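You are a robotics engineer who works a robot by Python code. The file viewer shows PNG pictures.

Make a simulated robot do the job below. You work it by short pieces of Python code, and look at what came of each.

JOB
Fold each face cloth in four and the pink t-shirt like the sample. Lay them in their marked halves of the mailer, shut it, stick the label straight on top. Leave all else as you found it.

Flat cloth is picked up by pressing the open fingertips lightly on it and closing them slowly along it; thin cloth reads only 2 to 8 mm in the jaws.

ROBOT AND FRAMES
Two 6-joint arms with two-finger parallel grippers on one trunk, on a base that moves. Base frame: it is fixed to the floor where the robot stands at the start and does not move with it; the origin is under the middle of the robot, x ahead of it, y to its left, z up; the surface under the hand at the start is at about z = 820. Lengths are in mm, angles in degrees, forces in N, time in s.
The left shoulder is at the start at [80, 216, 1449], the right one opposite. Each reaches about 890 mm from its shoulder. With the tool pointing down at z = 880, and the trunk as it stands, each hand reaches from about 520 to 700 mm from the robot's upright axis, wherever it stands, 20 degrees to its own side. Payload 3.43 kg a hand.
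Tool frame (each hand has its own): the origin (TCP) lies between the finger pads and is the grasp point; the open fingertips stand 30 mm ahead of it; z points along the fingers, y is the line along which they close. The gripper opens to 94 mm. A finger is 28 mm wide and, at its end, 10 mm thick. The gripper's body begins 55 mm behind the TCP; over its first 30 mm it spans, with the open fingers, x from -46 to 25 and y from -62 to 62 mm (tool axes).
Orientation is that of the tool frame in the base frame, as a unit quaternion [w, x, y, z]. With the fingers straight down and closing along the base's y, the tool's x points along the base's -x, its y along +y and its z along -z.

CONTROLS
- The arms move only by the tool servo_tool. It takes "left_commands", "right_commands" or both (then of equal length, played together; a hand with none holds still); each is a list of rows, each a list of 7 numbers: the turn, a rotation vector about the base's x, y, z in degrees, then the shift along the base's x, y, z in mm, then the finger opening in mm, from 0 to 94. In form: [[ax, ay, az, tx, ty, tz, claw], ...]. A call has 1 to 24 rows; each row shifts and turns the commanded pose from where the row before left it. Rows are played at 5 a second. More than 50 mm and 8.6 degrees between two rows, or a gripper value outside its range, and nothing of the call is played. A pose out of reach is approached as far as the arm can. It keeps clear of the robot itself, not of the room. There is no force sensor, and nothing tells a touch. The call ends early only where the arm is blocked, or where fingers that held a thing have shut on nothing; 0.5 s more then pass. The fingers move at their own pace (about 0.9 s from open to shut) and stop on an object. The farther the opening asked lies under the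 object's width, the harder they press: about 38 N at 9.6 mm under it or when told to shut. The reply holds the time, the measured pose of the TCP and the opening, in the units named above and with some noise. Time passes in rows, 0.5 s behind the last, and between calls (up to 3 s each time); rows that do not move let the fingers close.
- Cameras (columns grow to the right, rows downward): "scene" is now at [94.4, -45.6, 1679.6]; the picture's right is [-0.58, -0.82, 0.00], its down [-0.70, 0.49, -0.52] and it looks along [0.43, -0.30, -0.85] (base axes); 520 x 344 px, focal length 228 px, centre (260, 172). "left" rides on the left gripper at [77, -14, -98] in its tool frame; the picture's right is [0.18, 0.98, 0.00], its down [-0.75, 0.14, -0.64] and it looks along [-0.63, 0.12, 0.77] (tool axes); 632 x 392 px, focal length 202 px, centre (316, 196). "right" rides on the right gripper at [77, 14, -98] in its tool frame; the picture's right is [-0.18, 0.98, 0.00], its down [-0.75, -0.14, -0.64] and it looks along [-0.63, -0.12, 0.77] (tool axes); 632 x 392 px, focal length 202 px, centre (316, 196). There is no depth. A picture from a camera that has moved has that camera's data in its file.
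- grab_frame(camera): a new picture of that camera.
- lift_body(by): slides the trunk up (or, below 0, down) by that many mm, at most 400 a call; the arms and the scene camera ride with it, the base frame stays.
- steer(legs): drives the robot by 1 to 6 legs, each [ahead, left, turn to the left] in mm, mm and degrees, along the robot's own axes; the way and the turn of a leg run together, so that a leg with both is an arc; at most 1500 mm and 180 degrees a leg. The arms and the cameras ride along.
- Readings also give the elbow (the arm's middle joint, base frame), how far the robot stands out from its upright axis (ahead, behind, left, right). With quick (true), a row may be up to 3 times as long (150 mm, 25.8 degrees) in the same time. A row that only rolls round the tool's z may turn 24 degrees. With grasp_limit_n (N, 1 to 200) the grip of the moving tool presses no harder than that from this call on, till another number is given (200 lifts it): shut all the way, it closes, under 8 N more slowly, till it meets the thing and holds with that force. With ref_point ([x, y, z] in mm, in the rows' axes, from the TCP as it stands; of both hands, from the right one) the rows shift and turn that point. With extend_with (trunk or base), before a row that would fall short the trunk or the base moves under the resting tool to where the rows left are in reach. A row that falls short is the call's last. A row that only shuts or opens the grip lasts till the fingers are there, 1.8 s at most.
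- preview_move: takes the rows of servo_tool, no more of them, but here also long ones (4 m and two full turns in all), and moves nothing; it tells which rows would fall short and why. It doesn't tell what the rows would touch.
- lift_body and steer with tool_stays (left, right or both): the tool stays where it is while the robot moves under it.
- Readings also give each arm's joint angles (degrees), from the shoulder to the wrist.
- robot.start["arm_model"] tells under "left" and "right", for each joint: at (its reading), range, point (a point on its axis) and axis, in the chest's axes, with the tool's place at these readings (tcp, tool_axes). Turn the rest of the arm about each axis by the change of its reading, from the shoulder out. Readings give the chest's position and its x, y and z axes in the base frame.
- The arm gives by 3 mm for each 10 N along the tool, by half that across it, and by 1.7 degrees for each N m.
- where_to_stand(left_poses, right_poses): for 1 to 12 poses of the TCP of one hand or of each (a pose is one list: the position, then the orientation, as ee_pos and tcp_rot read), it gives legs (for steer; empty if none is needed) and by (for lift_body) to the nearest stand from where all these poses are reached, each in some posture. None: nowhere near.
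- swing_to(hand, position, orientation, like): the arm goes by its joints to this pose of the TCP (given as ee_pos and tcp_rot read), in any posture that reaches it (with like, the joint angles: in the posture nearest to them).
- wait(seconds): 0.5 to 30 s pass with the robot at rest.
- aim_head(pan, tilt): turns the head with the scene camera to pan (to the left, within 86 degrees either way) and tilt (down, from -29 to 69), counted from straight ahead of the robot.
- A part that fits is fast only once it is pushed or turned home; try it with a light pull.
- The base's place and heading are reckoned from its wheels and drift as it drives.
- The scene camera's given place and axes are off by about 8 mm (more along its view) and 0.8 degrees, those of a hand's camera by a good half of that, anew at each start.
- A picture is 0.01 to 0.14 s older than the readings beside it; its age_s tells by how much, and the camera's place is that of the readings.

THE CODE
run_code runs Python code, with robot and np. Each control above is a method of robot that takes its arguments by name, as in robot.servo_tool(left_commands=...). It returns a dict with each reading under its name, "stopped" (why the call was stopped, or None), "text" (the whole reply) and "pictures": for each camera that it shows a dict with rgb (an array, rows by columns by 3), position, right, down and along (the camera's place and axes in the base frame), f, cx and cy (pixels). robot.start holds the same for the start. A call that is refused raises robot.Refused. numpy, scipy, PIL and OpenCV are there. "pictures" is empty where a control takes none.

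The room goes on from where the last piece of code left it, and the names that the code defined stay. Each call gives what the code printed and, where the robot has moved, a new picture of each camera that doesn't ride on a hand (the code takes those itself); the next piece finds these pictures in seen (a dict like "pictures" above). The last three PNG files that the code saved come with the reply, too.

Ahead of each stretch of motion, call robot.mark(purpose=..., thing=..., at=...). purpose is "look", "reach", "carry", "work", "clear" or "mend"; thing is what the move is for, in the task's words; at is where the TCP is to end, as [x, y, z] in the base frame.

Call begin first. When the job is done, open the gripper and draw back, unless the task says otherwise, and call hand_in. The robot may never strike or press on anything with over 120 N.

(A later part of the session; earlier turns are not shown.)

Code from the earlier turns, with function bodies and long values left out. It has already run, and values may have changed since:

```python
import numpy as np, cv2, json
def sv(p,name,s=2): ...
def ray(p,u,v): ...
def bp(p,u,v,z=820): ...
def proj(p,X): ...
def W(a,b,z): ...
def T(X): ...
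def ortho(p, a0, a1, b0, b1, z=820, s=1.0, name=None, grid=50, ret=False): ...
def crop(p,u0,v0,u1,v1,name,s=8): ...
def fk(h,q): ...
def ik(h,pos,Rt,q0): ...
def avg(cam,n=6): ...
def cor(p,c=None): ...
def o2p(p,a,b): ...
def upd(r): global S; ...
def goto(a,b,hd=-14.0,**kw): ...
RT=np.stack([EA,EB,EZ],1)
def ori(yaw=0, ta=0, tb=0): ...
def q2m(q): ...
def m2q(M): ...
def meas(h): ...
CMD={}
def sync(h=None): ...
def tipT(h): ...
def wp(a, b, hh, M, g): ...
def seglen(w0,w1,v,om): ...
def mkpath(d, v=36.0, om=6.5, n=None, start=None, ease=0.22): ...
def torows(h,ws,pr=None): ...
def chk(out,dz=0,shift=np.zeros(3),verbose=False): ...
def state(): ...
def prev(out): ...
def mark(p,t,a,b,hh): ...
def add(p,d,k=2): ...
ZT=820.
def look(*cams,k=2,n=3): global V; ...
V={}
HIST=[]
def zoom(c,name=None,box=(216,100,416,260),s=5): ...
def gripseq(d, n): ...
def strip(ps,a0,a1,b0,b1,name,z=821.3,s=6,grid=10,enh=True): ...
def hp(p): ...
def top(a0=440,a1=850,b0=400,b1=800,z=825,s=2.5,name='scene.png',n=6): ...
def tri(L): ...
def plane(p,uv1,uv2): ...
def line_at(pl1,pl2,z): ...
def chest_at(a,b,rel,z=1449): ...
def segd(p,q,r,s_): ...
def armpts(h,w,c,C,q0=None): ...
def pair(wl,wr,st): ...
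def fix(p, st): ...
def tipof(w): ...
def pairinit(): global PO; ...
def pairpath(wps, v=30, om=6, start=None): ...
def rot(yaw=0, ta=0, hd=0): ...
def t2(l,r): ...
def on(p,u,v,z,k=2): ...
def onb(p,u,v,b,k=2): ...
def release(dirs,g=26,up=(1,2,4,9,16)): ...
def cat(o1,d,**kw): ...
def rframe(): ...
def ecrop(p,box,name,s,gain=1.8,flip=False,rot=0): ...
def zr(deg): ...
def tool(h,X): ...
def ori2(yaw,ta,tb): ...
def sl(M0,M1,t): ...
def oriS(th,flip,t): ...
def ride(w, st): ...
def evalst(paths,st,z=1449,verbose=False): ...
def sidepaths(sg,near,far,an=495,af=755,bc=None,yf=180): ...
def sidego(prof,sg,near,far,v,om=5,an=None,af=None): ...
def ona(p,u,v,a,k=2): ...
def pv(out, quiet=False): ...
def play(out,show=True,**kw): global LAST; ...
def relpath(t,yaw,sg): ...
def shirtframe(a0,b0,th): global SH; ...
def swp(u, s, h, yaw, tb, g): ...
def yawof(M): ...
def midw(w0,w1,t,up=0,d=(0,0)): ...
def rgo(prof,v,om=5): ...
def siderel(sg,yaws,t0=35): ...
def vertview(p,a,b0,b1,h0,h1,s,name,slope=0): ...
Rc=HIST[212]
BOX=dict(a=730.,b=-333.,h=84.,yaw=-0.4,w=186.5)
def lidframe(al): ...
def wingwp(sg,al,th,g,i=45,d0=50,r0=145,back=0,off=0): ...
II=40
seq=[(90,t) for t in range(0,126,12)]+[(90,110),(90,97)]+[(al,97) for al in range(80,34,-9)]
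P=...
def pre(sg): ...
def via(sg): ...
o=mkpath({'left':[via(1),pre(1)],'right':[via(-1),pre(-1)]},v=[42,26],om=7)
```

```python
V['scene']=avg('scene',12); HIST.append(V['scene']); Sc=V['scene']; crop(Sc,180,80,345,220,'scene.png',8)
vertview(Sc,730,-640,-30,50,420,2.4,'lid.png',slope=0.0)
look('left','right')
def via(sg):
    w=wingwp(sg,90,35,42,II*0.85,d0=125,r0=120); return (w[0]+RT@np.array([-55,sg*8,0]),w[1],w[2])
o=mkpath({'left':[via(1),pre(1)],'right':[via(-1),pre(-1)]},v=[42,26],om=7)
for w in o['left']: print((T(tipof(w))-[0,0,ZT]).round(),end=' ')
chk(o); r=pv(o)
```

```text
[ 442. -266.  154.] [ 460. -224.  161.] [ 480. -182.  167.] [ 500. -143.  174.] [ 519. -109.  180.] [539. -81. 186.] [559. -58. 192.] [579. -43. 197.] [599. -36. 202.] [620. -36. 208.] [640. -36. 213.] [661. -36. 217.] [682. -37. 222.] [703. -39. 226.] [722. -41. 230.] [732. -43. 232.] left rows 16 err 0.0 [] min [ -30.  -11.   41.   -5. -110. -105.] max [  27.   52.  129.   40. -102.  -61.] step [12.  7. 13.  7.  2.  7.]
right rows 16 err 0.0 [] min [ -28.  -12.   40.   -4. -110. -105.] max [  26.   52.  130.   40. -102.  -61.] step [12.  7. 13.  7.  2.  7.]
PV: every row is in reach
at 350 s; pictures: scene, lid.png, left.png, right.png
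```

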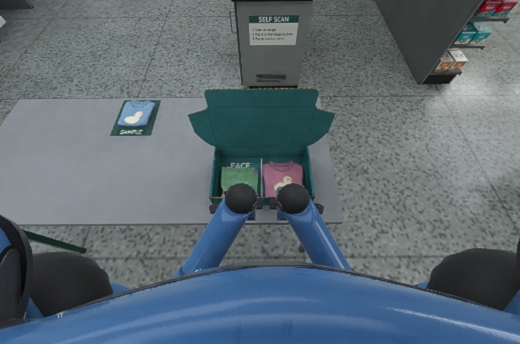

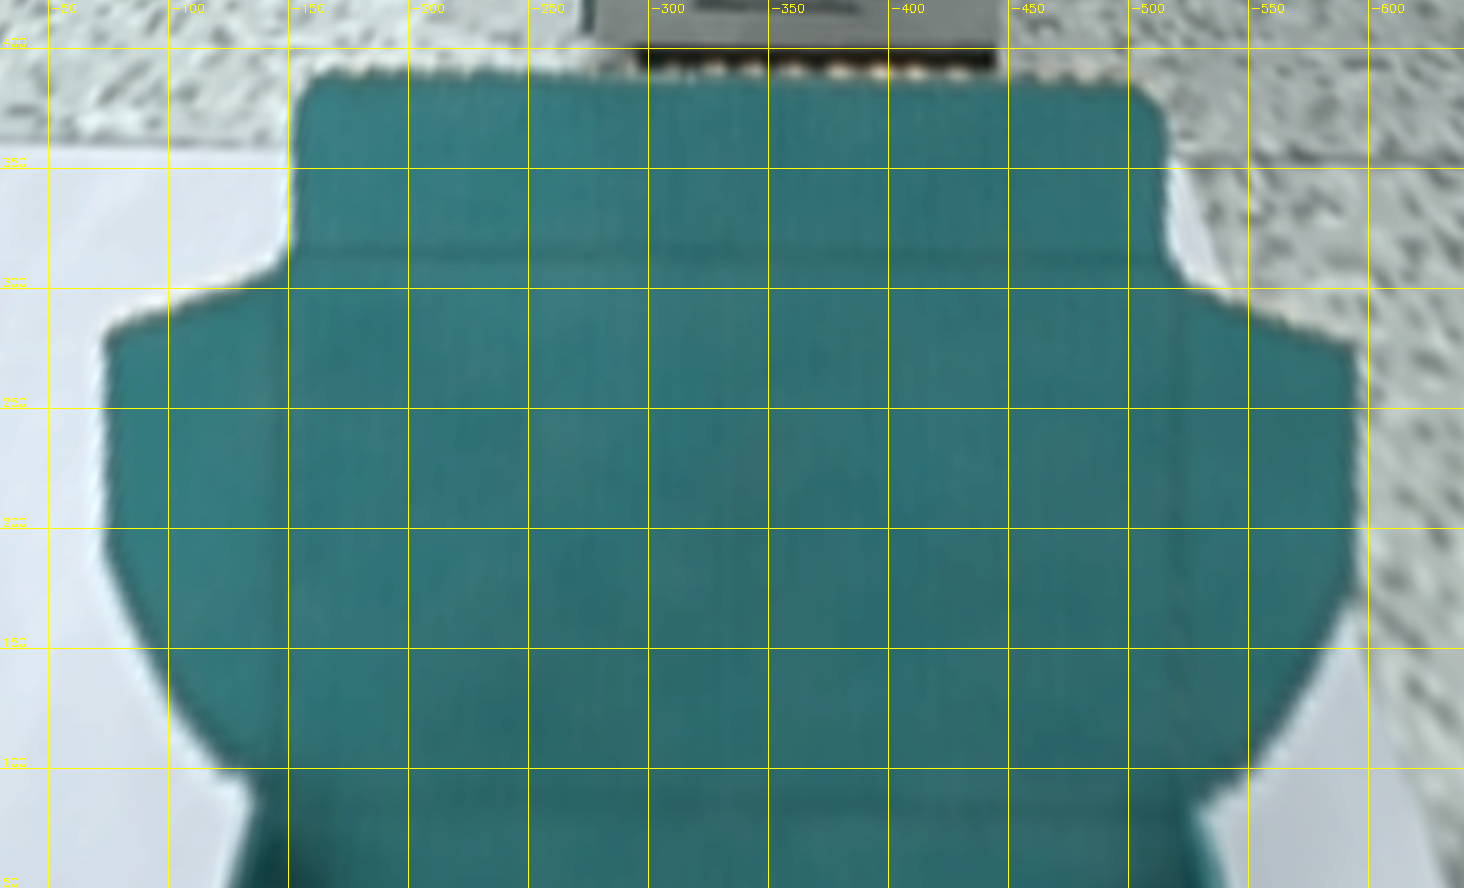

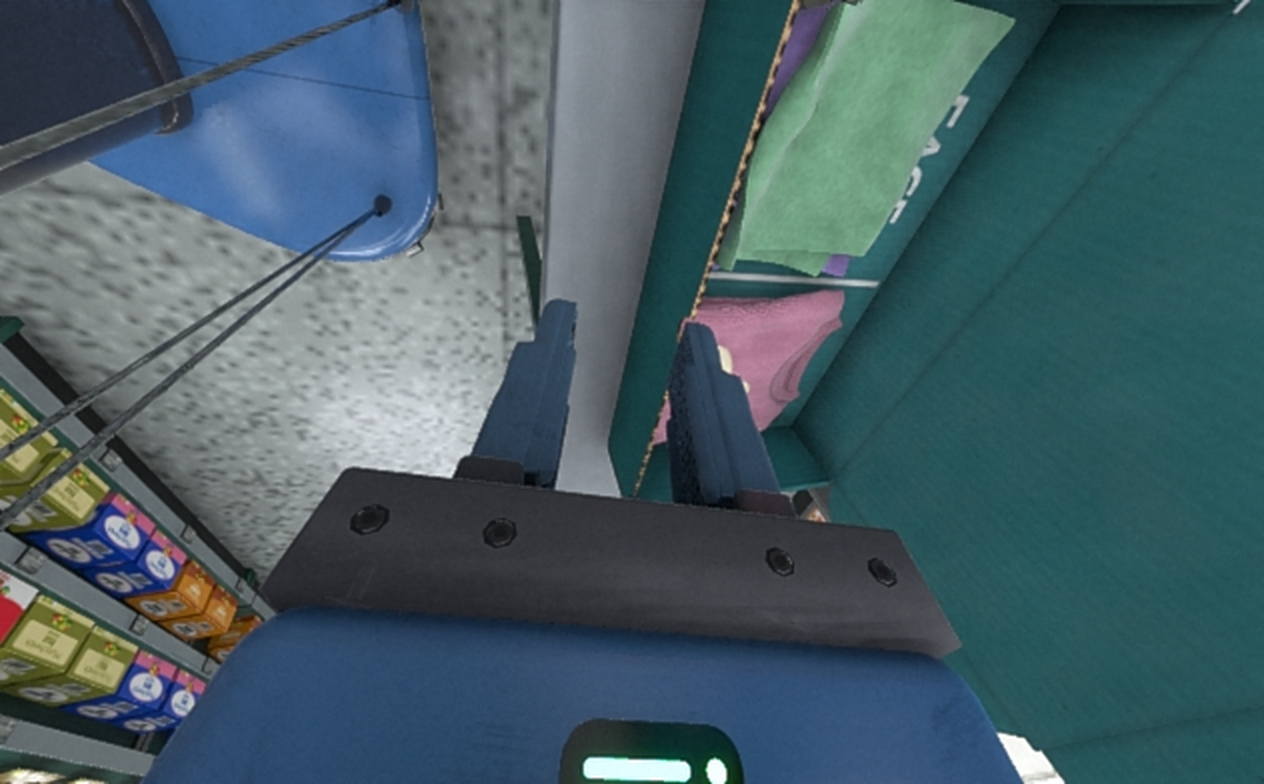

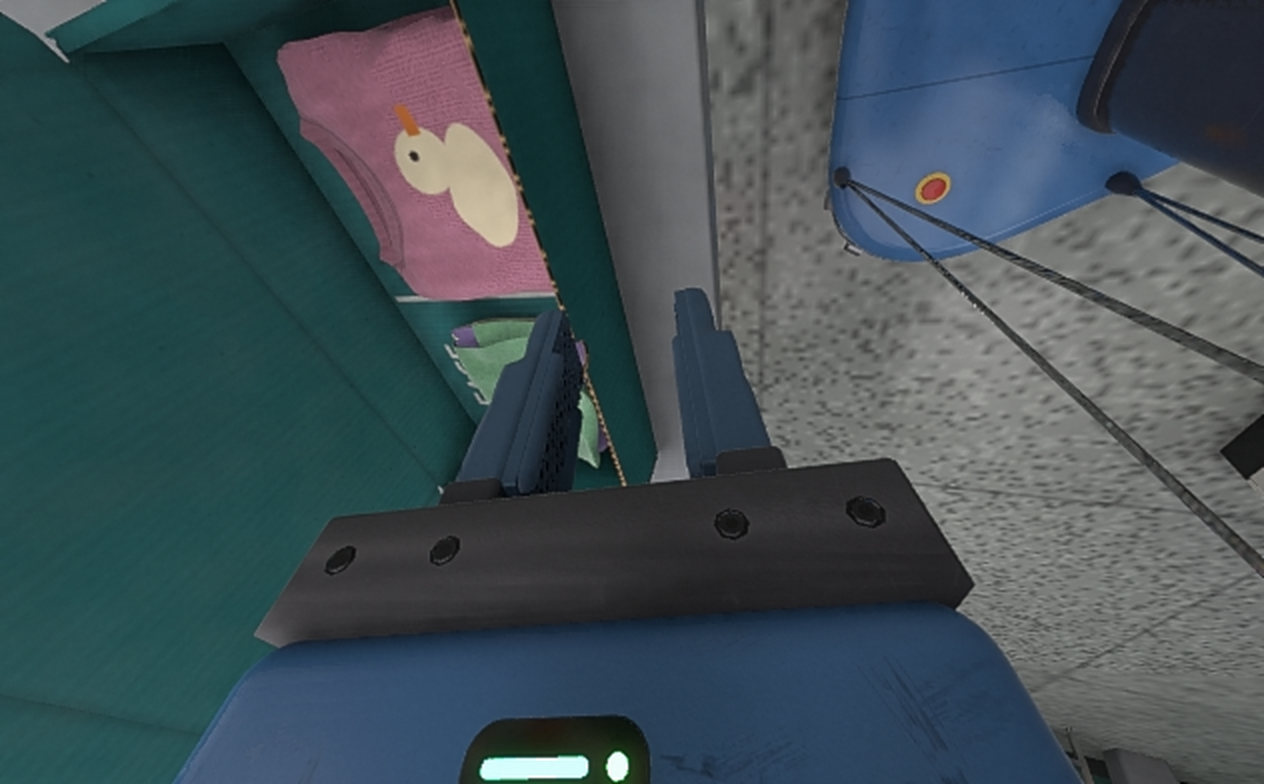

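```python
BOX.update(b=-334.,w=187.)
o=mkpath({'left':[via(1),pre(1)],'right':[via(-1),pre(-1)]},v=[42,26],om=7)
if chk(o) and 'every row is in reach' in pv(o):
    play(o); look('scene','left','right')
```

```text
left rows 16 err 0.0 [] min [ -30.  -11.   41.   -5. -110. -105.] max [  26.   52.  129.   40. -102.  -61.] step [12.  7. 13.  7.  2.  7.]
right rows 16 err 0.0 [] min [ -28.  -12.   40.   -4. -110. -105.] max [  26.   52.  130.   40. -102.  -61.] step [12.  7. 13.  7.  2.  7.]
PV: every row is in reach
left tip [733.8 -43.7 231.2] gap 42.9 meas-cmd [ 1.8 -0.8 -0.8] [0.1 0.1 0.1] q [  22.   52.   41.   38. -106. -105.]
right tip [ 729.2 -626.4  230.9] gap 42.7 meas-cmd [ 1.3 -1.4 -1.1] [-0.   0.3 -0.2] q [  21.   52.   40.   38. -105. -105.]
t 353.8 chest z 1449.1
at 354 s; pictures: scene, scene.png, left.png, right.png
```

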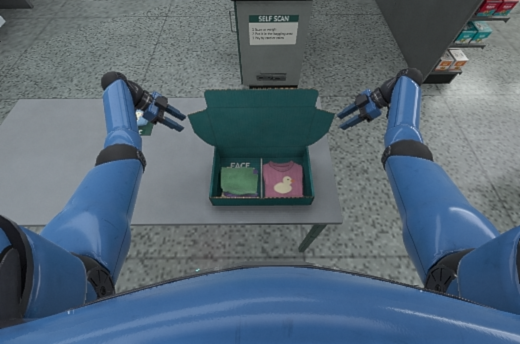

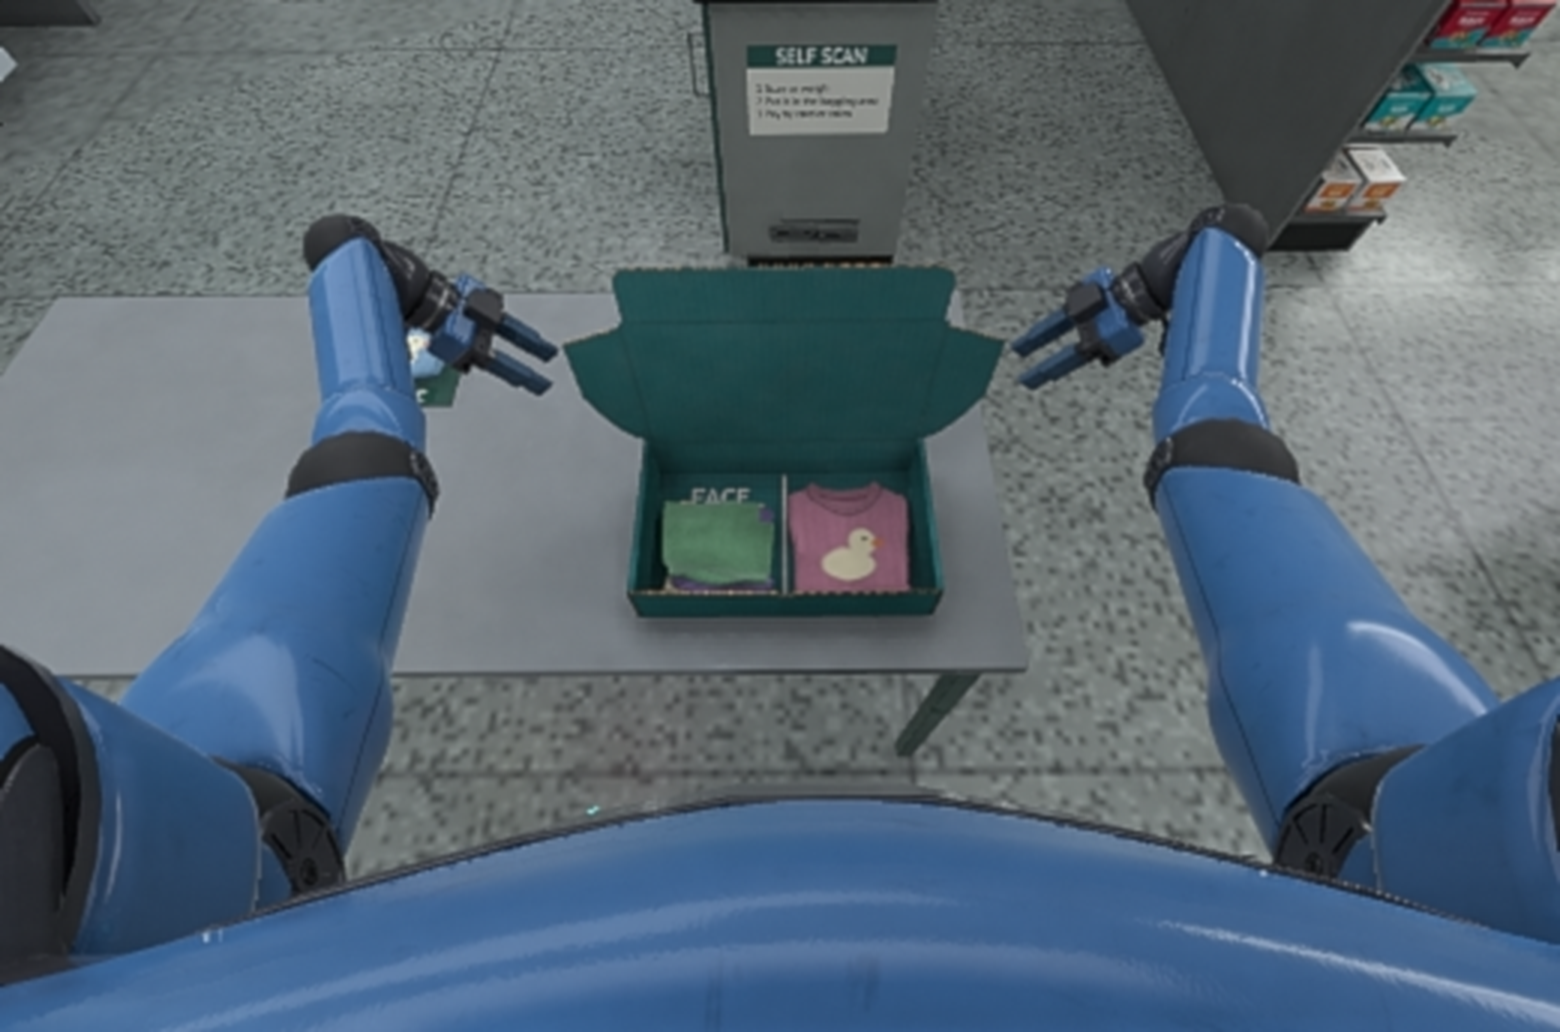

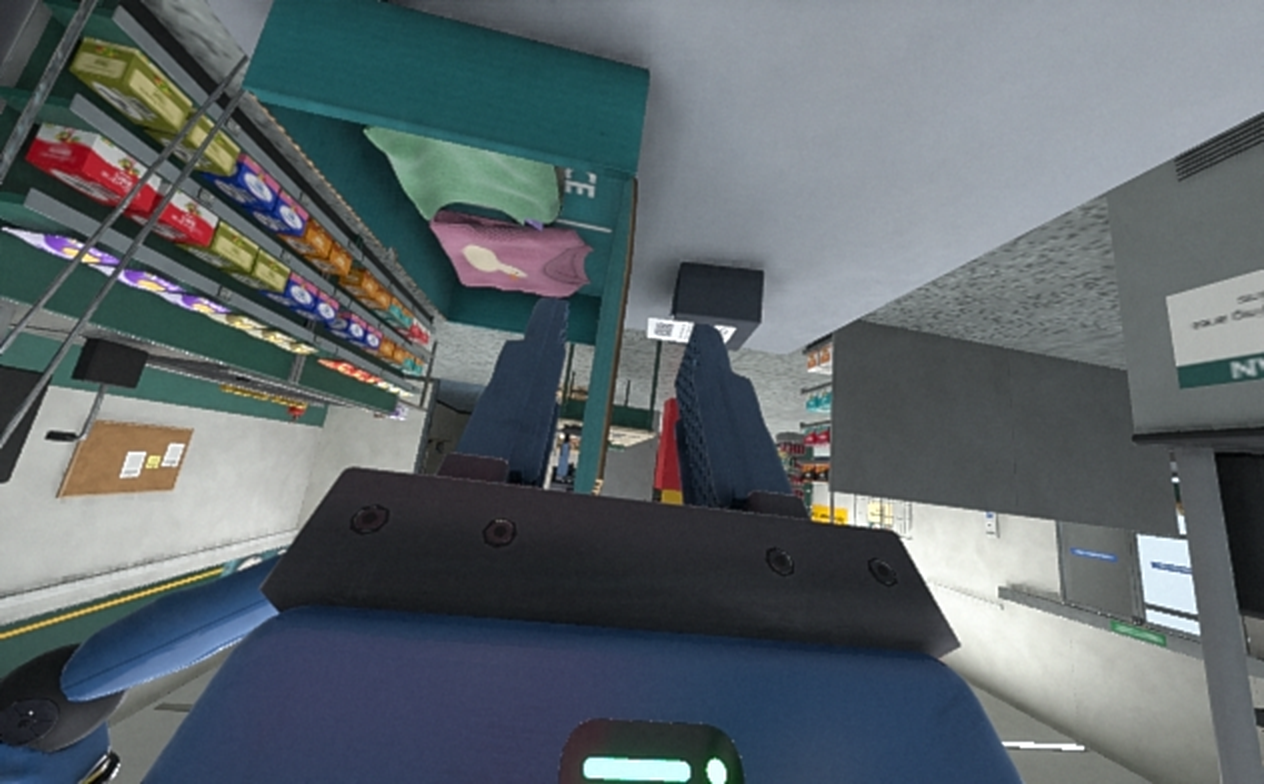

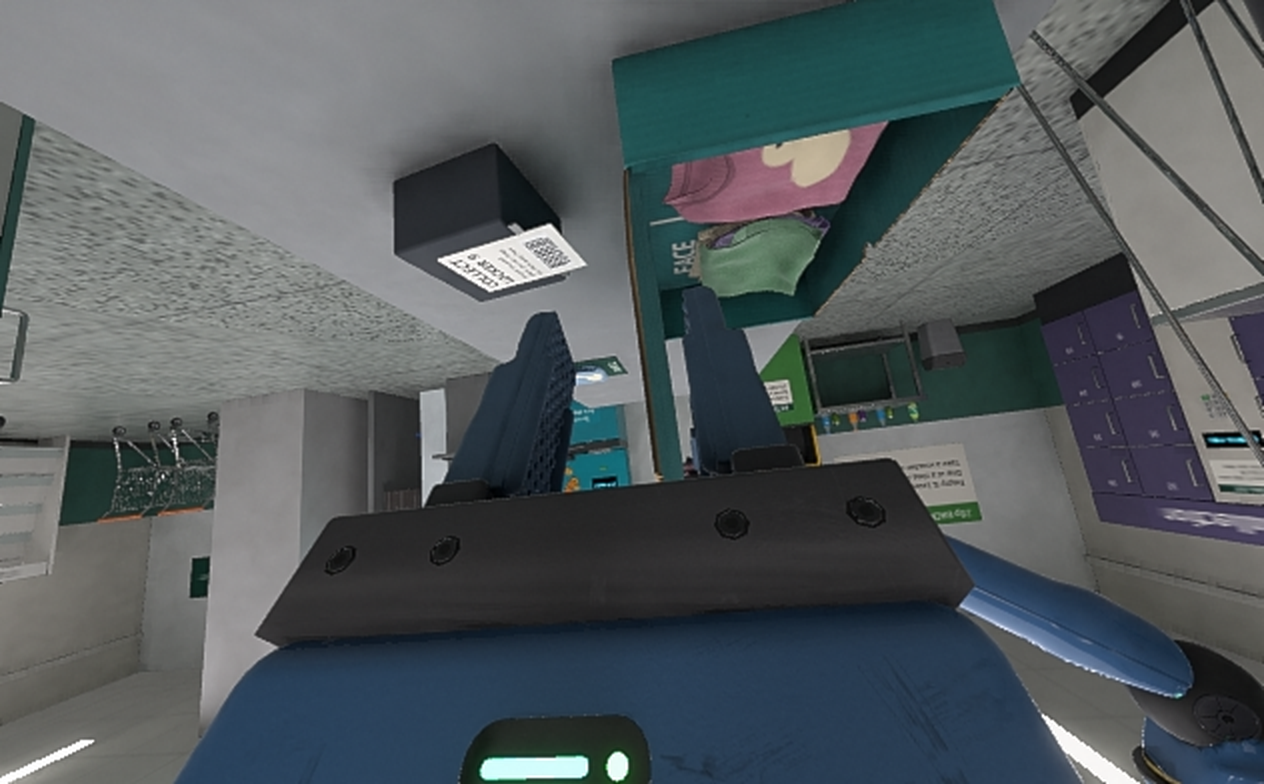

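```python
L_=V['left'];R_=V['right']; LBL2,LBL3=L_,R_; LBLst=rframe()
print('L wing',onb(L_,615,365,-74),onb(L_,597,485,-74),'hinge',onb(L_,634,180,-140))
print('R wing',onb(R_,641,345,-595),onb(R_,658,475,-595),'hinge',onb(R_,626,172,-528))
print('box corners: BL floor',on(L_,649,70,820),'BR floor',on(R_,612,61,820),'FL top',on(L_,244,88,905),'FR top',on(R_,1019,82,905))
zoom('right',box=(185,60,305,160),s=10); zoom('left',box=(310,120,400,185),s=12)
```

```text
L wing [733.  -74.  231.8] [732.5 -74.  283.8] hinge [ 732.5 -140.    85.9]
R wing [ 727.1 -595.   227.4] [ 726.9 -595.   283.4] hinge [ 728.7 -528.    87.9]
box corners: BL floor [ 731.7 -136.3  820. ] BR floor [ 728.3 -528.7  820. ] FL top [ 497.  -133.8  905. ] FR top [ 492.9 -528.8  905. ]
at 354 s; pictures: right.png, left.png
```

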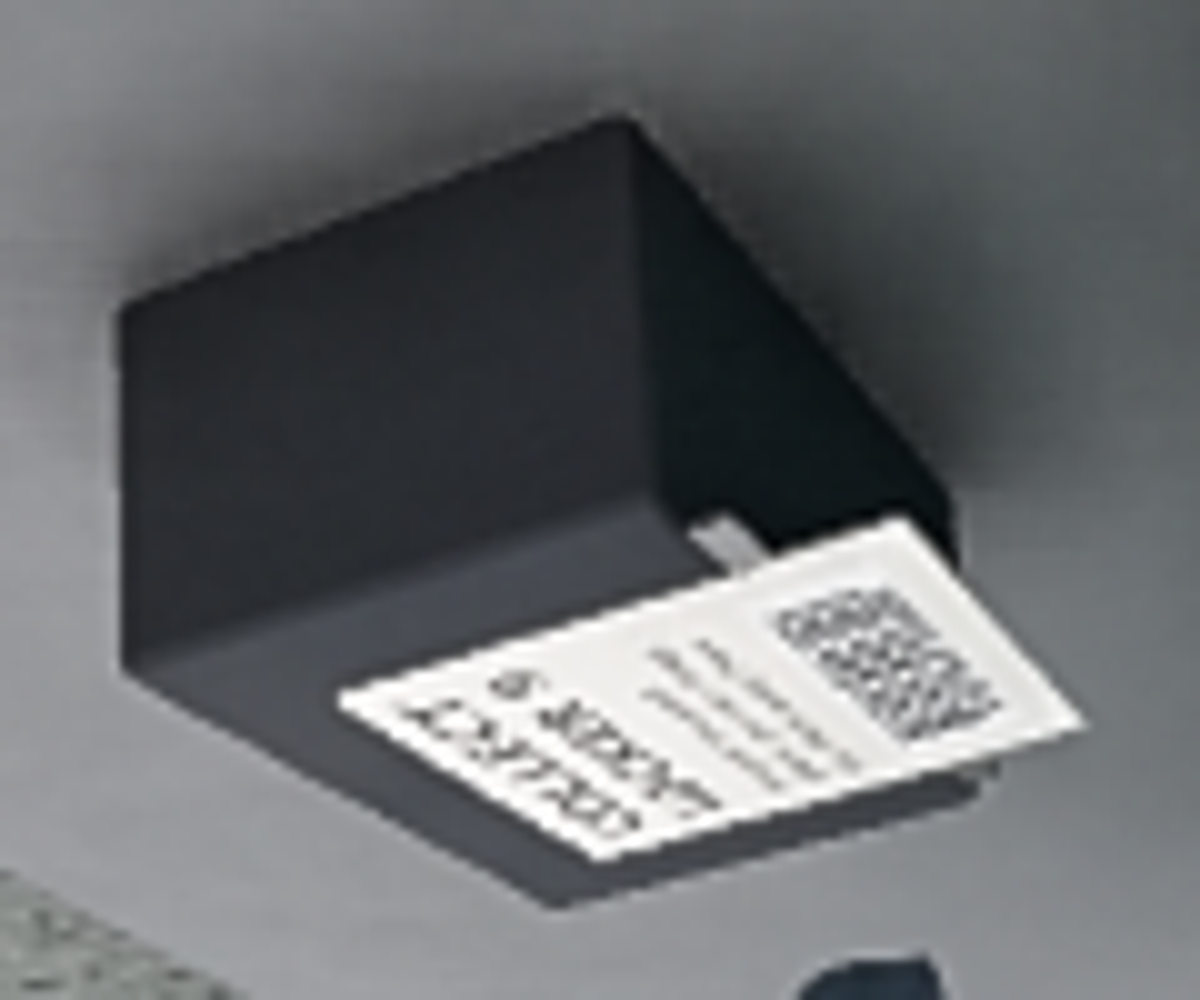

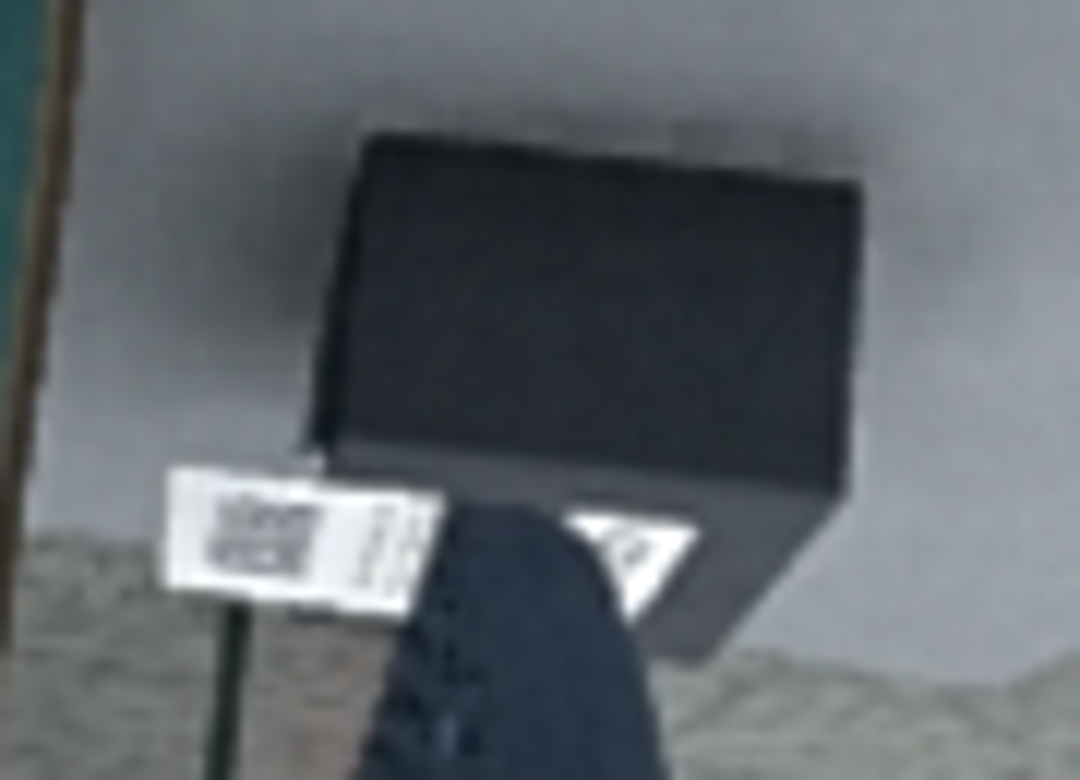

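```python
rc=lambda x,y:(LBL3,185+x/10,60+y/10); lc=lambda x,y:(LBL2,310+x/12,120+y/12)
NL=tri([rc(1088,724),lc(168,467)]); NR=tri([rc(900,515),lc(163,587)]); FL=tri([rc(600,860),lc(697,525)])
print(NL,NR,FL); zl=NL[0][2]
for n,(x,y) in dict(NR=(900,515),NL=(1088,724),FR=(335,700),FL=(600,860),bFR=(125,665),bNR=(655,490),bFL=(560,910),bNL=(985,790)).items(): print(n,on(LBL3,185+x/10,60+y/10,zl-(1 if n[0]=='b' else 0),1))
print('block floor',on(LBL3,185+62.5,60+11.3,820,1),on(LBL3,185+11.5,60+31.5,820,1),on(LBL2,310+365/12,120+135/12,820,1),on(LBL2,310+862/12,120+182/12,820,1))
```

```text
(array([ 787.9, -397.9,  896. ]), [[0.2, -0.1], [0.1, 0.1]]) (array([ 799.9, -474.6,  896.2]), [[-0.1, 0.1], [-0.1, -0.0]]) (array([ 901.7, -379.5,  895.9]), [[0.2, -0.2], [0.1, 0.1]])
NR [ 799.7 -474.5  896. ]
NL [ 788.3 -397.6  896. ]
FR [ 913.3 -455.   896. ]
FL [ 902.2 -379.1  896. ]
bFR [ 938.9 -475.3  895. ]
bNR [ 833.9 -491.5  895. ]
bFL [ 923.2 -357.7  895. ]
bNL [ 816.3 -376.7  895. ]
block floor [ 837.5 -485.6  820. ] [ 945.4 -468.5  820. ] [ 818.9 -378.7  820. ] [ 924.4 -359.3  820. ]
at 354 s; pictures: none, as the robot has not moved
```

```python
BOX.update(a=730.,b=-333.3,yaw=-0.6,w=187.)
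mark('reach','mailer wings',730,-96,229)
def both(f): return {'left':f(1),'right':f(-1)}
o=mkpath(both(lambda sg:[wingwp(sg,90,0,30,II,d0=66,r0=146),wingwp(sg,90,0,12,II,d0=54,r0=145),wingwp(sg,90,0,6,II,d0=50,r0=145)]),v=[16,6,2])
if chk(o) and 'every row is in reach' in pv(o):
    play(o)
    mark('work','mailer wings',690,-175,229)
    o=mkpath(both(lambda sg:[wingwp(sg,90,t,6,II) for t in range(5,61,5)]),v=30,om=6)
    if chk(o) and 'every row is in reach' in pv(o):
        play(o); look('scene','left','right')
```

```text
left rows 8 err 0.0 [] min [  17.   47.   43.   39. -106. -104.] max [  21.   50.   50.   40. -106.  -99.] step [1. 1. 3. 0. 1. 2.]
right rows 8 err 0.0 [] min [  16.   46.   43.   39. -106. -103.] max [  20.   50.   51.   40. -106.  -98.] step [1. 2. 3. 0. 1. 2.]
PV: every row is in reach
left tip [733.9 -97.  228.5] gap 6.5 meas-cmd [ 1.5 -0.8 -0.5] [0.2 0.3 0. ] q [  17.   47.   49.   40. -106.  -99.]
right tip [ 728.3 -571.6  228.5] gap 6.5 meas-cmd [ 0.8 -1.3 -0.5] [ 0.  -0.  -0.1] q [  16.   46.   50.   40. -106.  -98.]
t 357.1 chest z 1449.1
left rows 12 err 0.0 [] min [  11.   14.   54.   25. -106.  -95.] max [ 18.  45. 106.  41. -87. -35.] step [2. 4. 7. 3. 2. 6.]
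right rows 12 err 0.0 [] min [   9.   13.   55.   24. -106.  -95.] max [ 17.  44. 106.  41. -87. -34.] step [2. 4. 7. 3. 2. 6.]
PV: every row is in reach
left tip [ 689.5 -120.6  229.1] gap 6.5 meas-cmd [0.6 0.4 0.1] [-0.3  0.1  0.1] q [ 11.  14. 106.  25. -87. -34.]
right tip [ 684.9 -546.5  228.5] gap 6.5 meas-cmd [ 0.4 -1.7 -0.5] [ 0.2  0.1 -0.2] q [ 10.  14. 106.  24. -87. -34.]
t 360.0 chest z 1449.1
at 360 s; pictures: scene, scene.png, left.png, right.png
```

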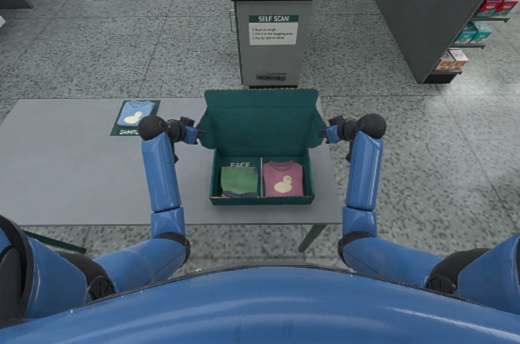

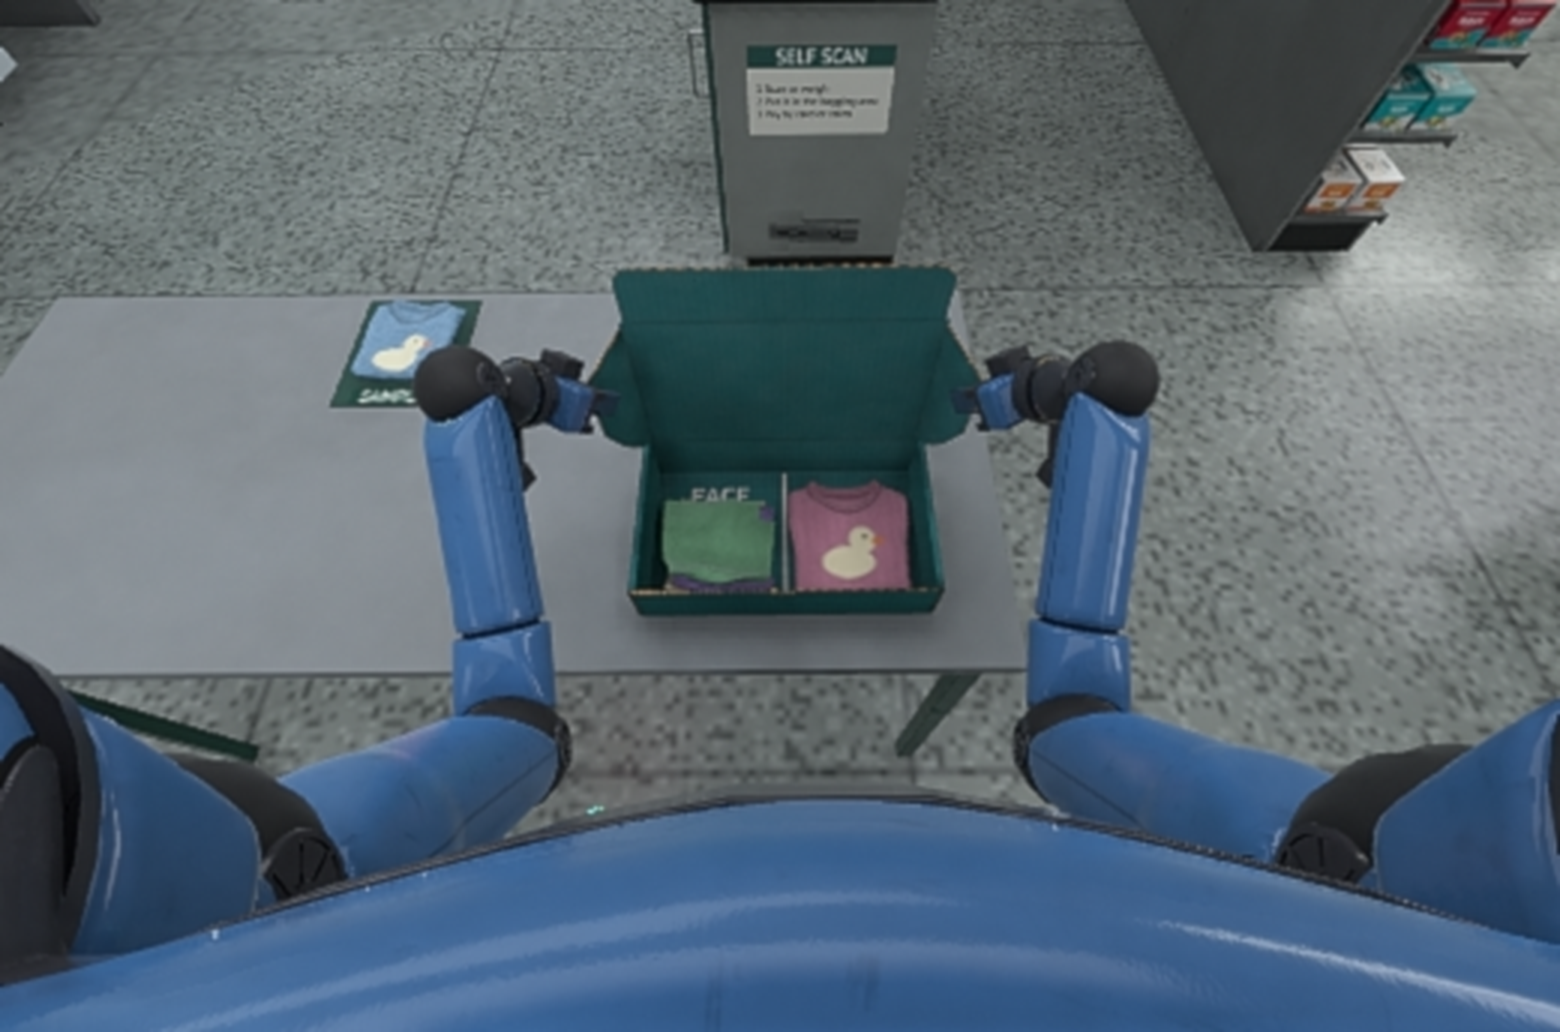

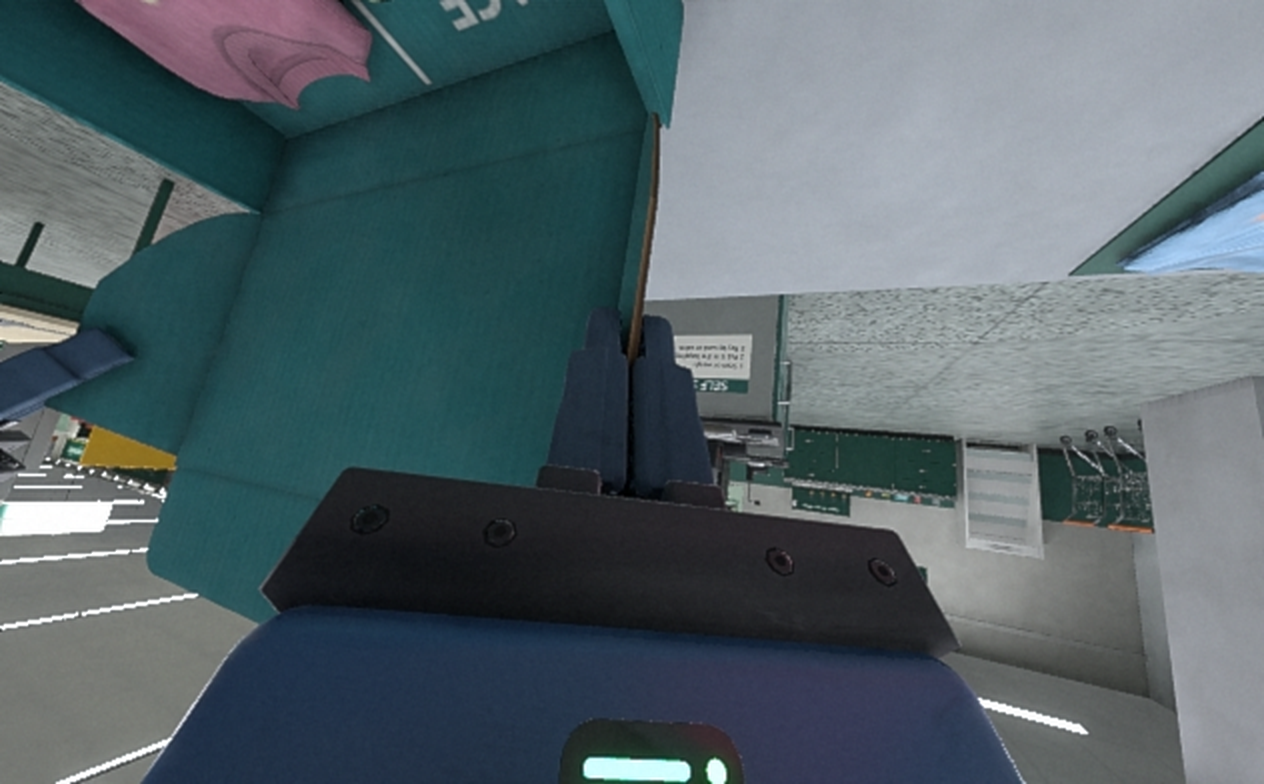

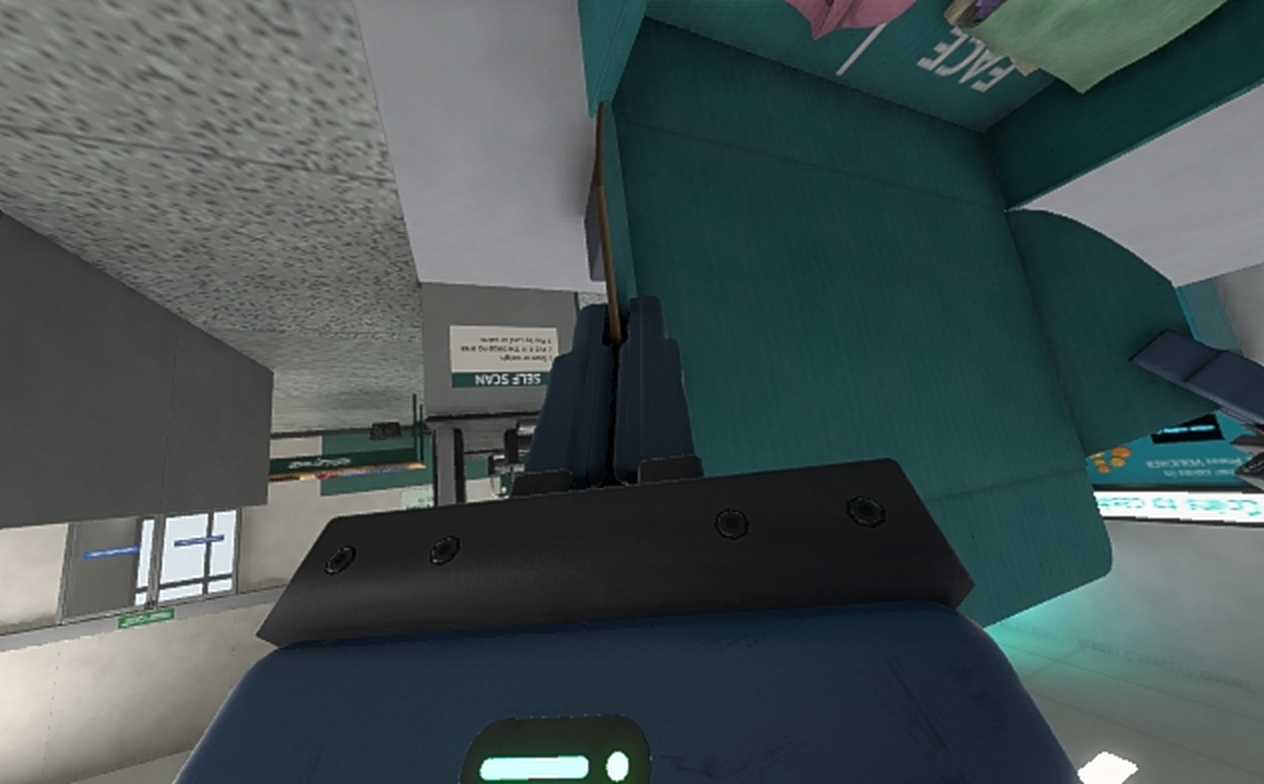

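```python
o=mkpath(both(lambda sg:[wingwp(sg,90,t,6,II) for t in range(65,126,5)]),v=30,om=6)
o=cat(o,both(lambda sg:[wingwp(sg,90,t,g,II) for t,g in ((120,8),(112,18),(104,32),(98,40))]),v=30,om=5)
if chk(o) and 'every row is in reach' in pv(o):
    play(o); look('scene','left','right')
```

```text
left rows 20 err 0.0 [] min [-18.   9. 100. -31. -91. -32.] max [ 10.  17. 112.  23. -81.  45.] step [3. 2. 3. 5. 2. 7.]
right rows 20 err 0.0 [] min [-19.   9. 100. -32. -91. -31.] max [  8.  18. 112.  22. -81.  46.] step [3. 2. 3. 5. 2. 7.]
PV: every row is in reach
left tip [ 683.3 -153.6  229.3] gap 40.0 meas-cmd [ 1.  -0.7  0.4] [-0.3  0.2 -0.1] q [ -8.  10. 111. -10. -82.  14.]
right tip [ 679.4 -514.4  228.7] gap 40.8 meas-cmd [ 0.8 -1.7 -0.4] [ 0.2 -0.2  0.2] q [ -9.  10. 111. -10. -82.  14.]
t 365.0 chest z 1449.1
at 365 s; pictures: scene, scene.png, left.png, right.png
```

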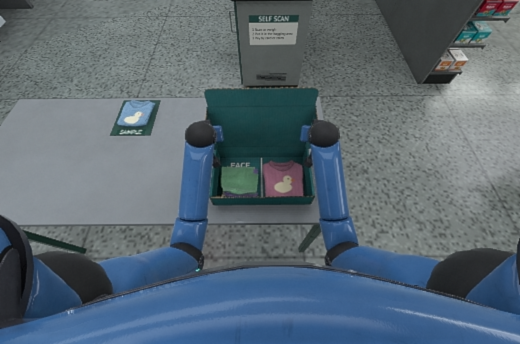

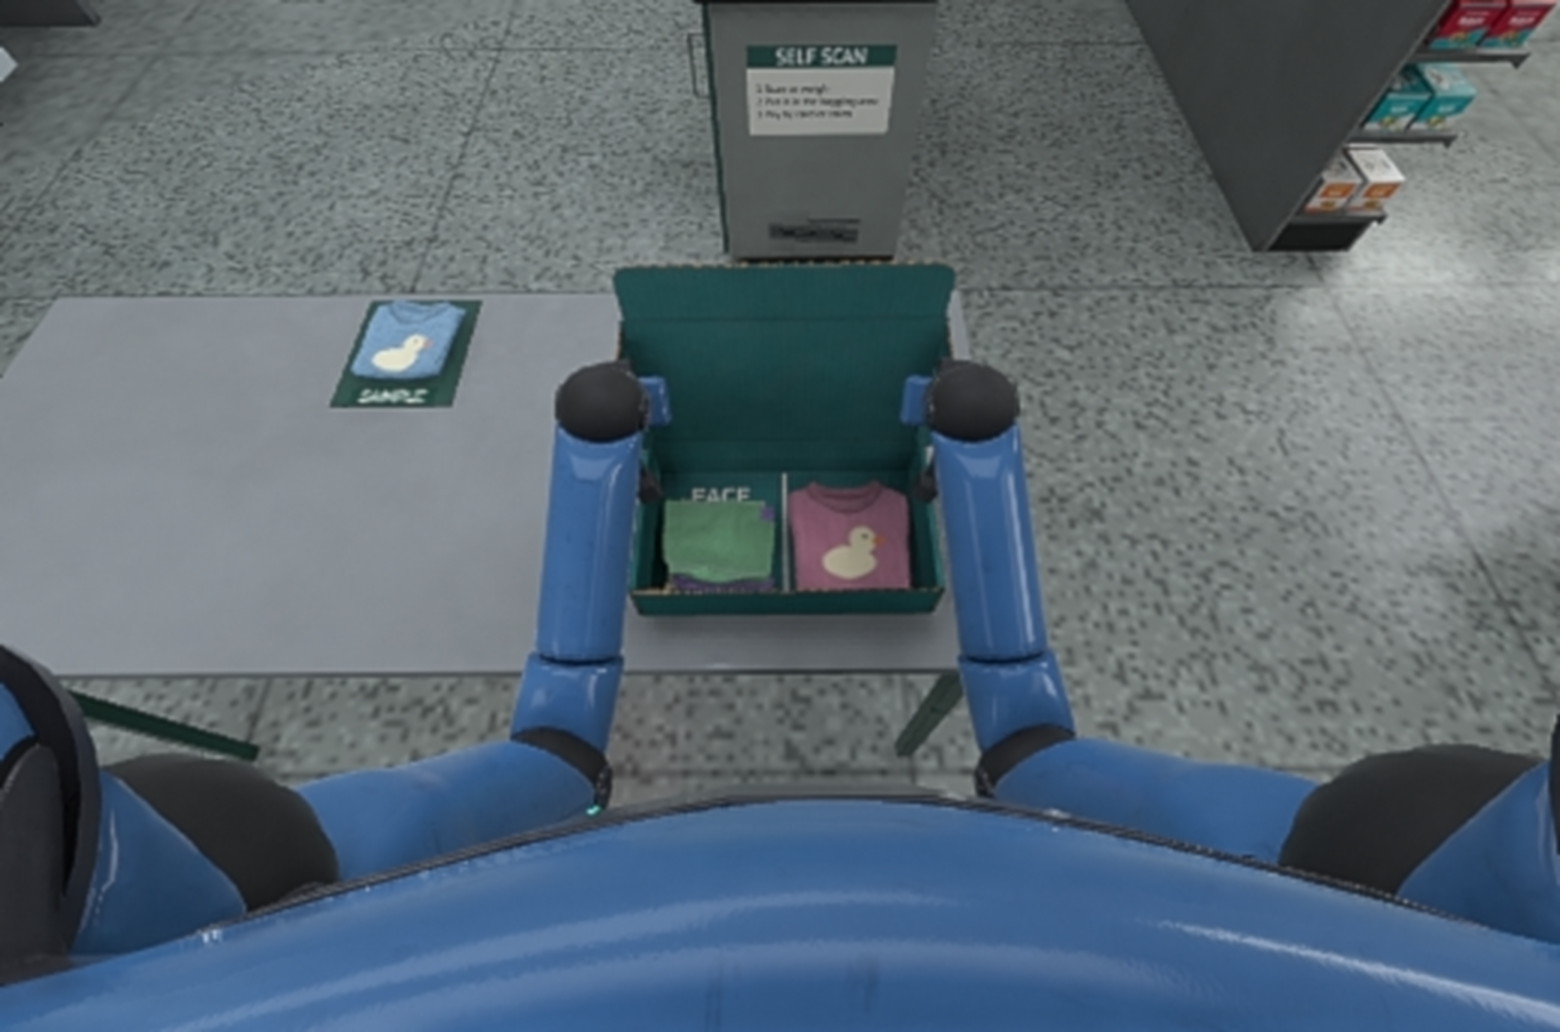

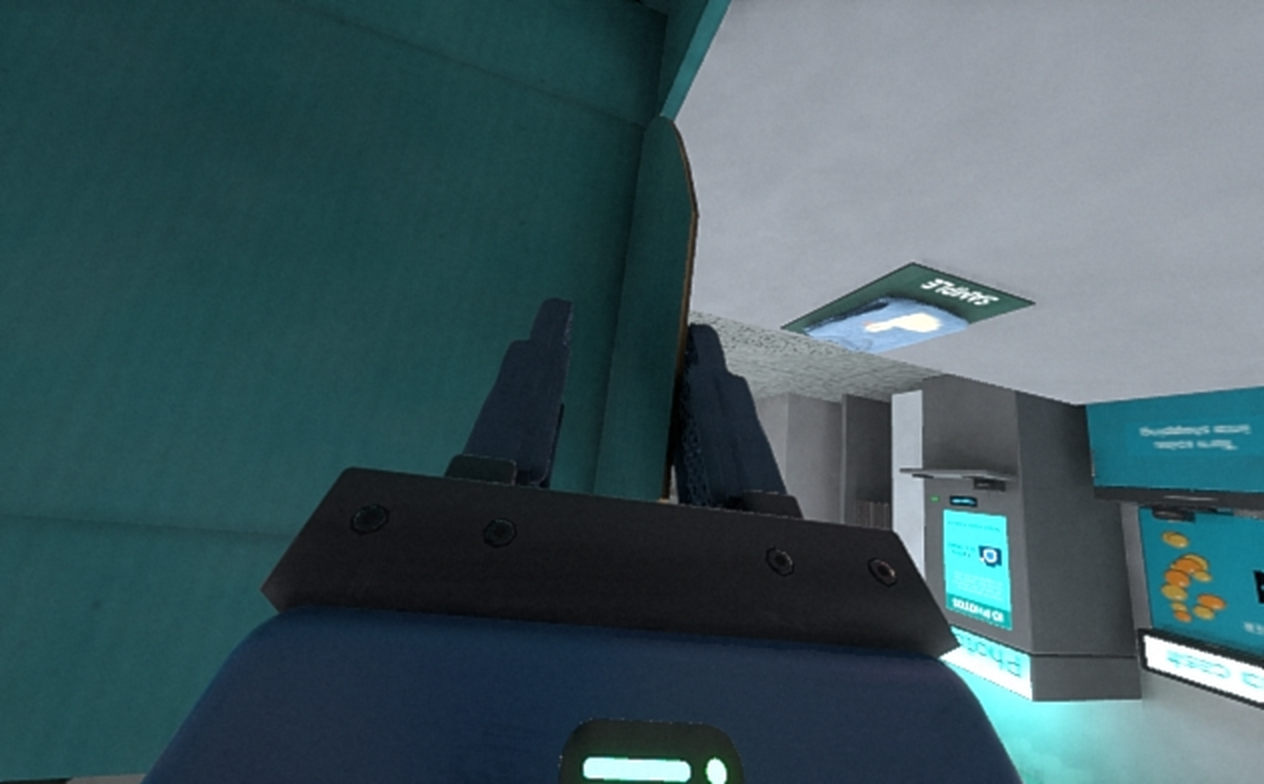

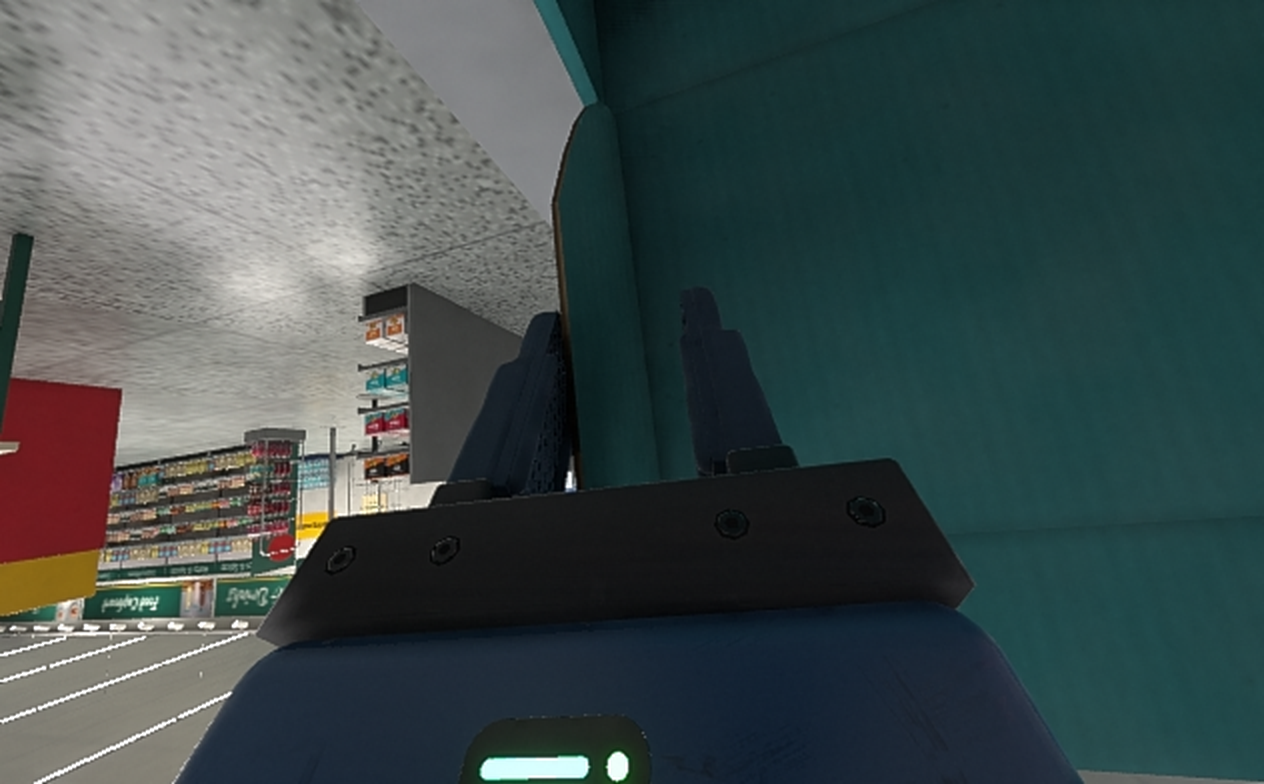

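```python
mark('work','mailer wings',679,-514,229)
p,M,g=CMD['right']
play({'right':[(p,M,90)]}); look('right'); zoom('left',name='left.png',box=(0,0,632,392),s=2)
R_=V['right']
```

```text
left tip [ 683.2 -153.3  229.2] gap 40.0 meas-cmd [ 0.9 -0.4  0.3] [-0.3  0.2 -0.1] q [ -8.  10. 111. -10. -82.  14.]
right tip [ 680.  -514.1  228.1] gap 90.2 meas-cmd [ 1.3 -1.4 -1. ] [ 0.2 -0.2  0.2] q [ -9.  10. 111. -10. -82.  14.]
t 366.0 chest z 1449.1
at 366 s; pictures: scene, right.png, left.png
```

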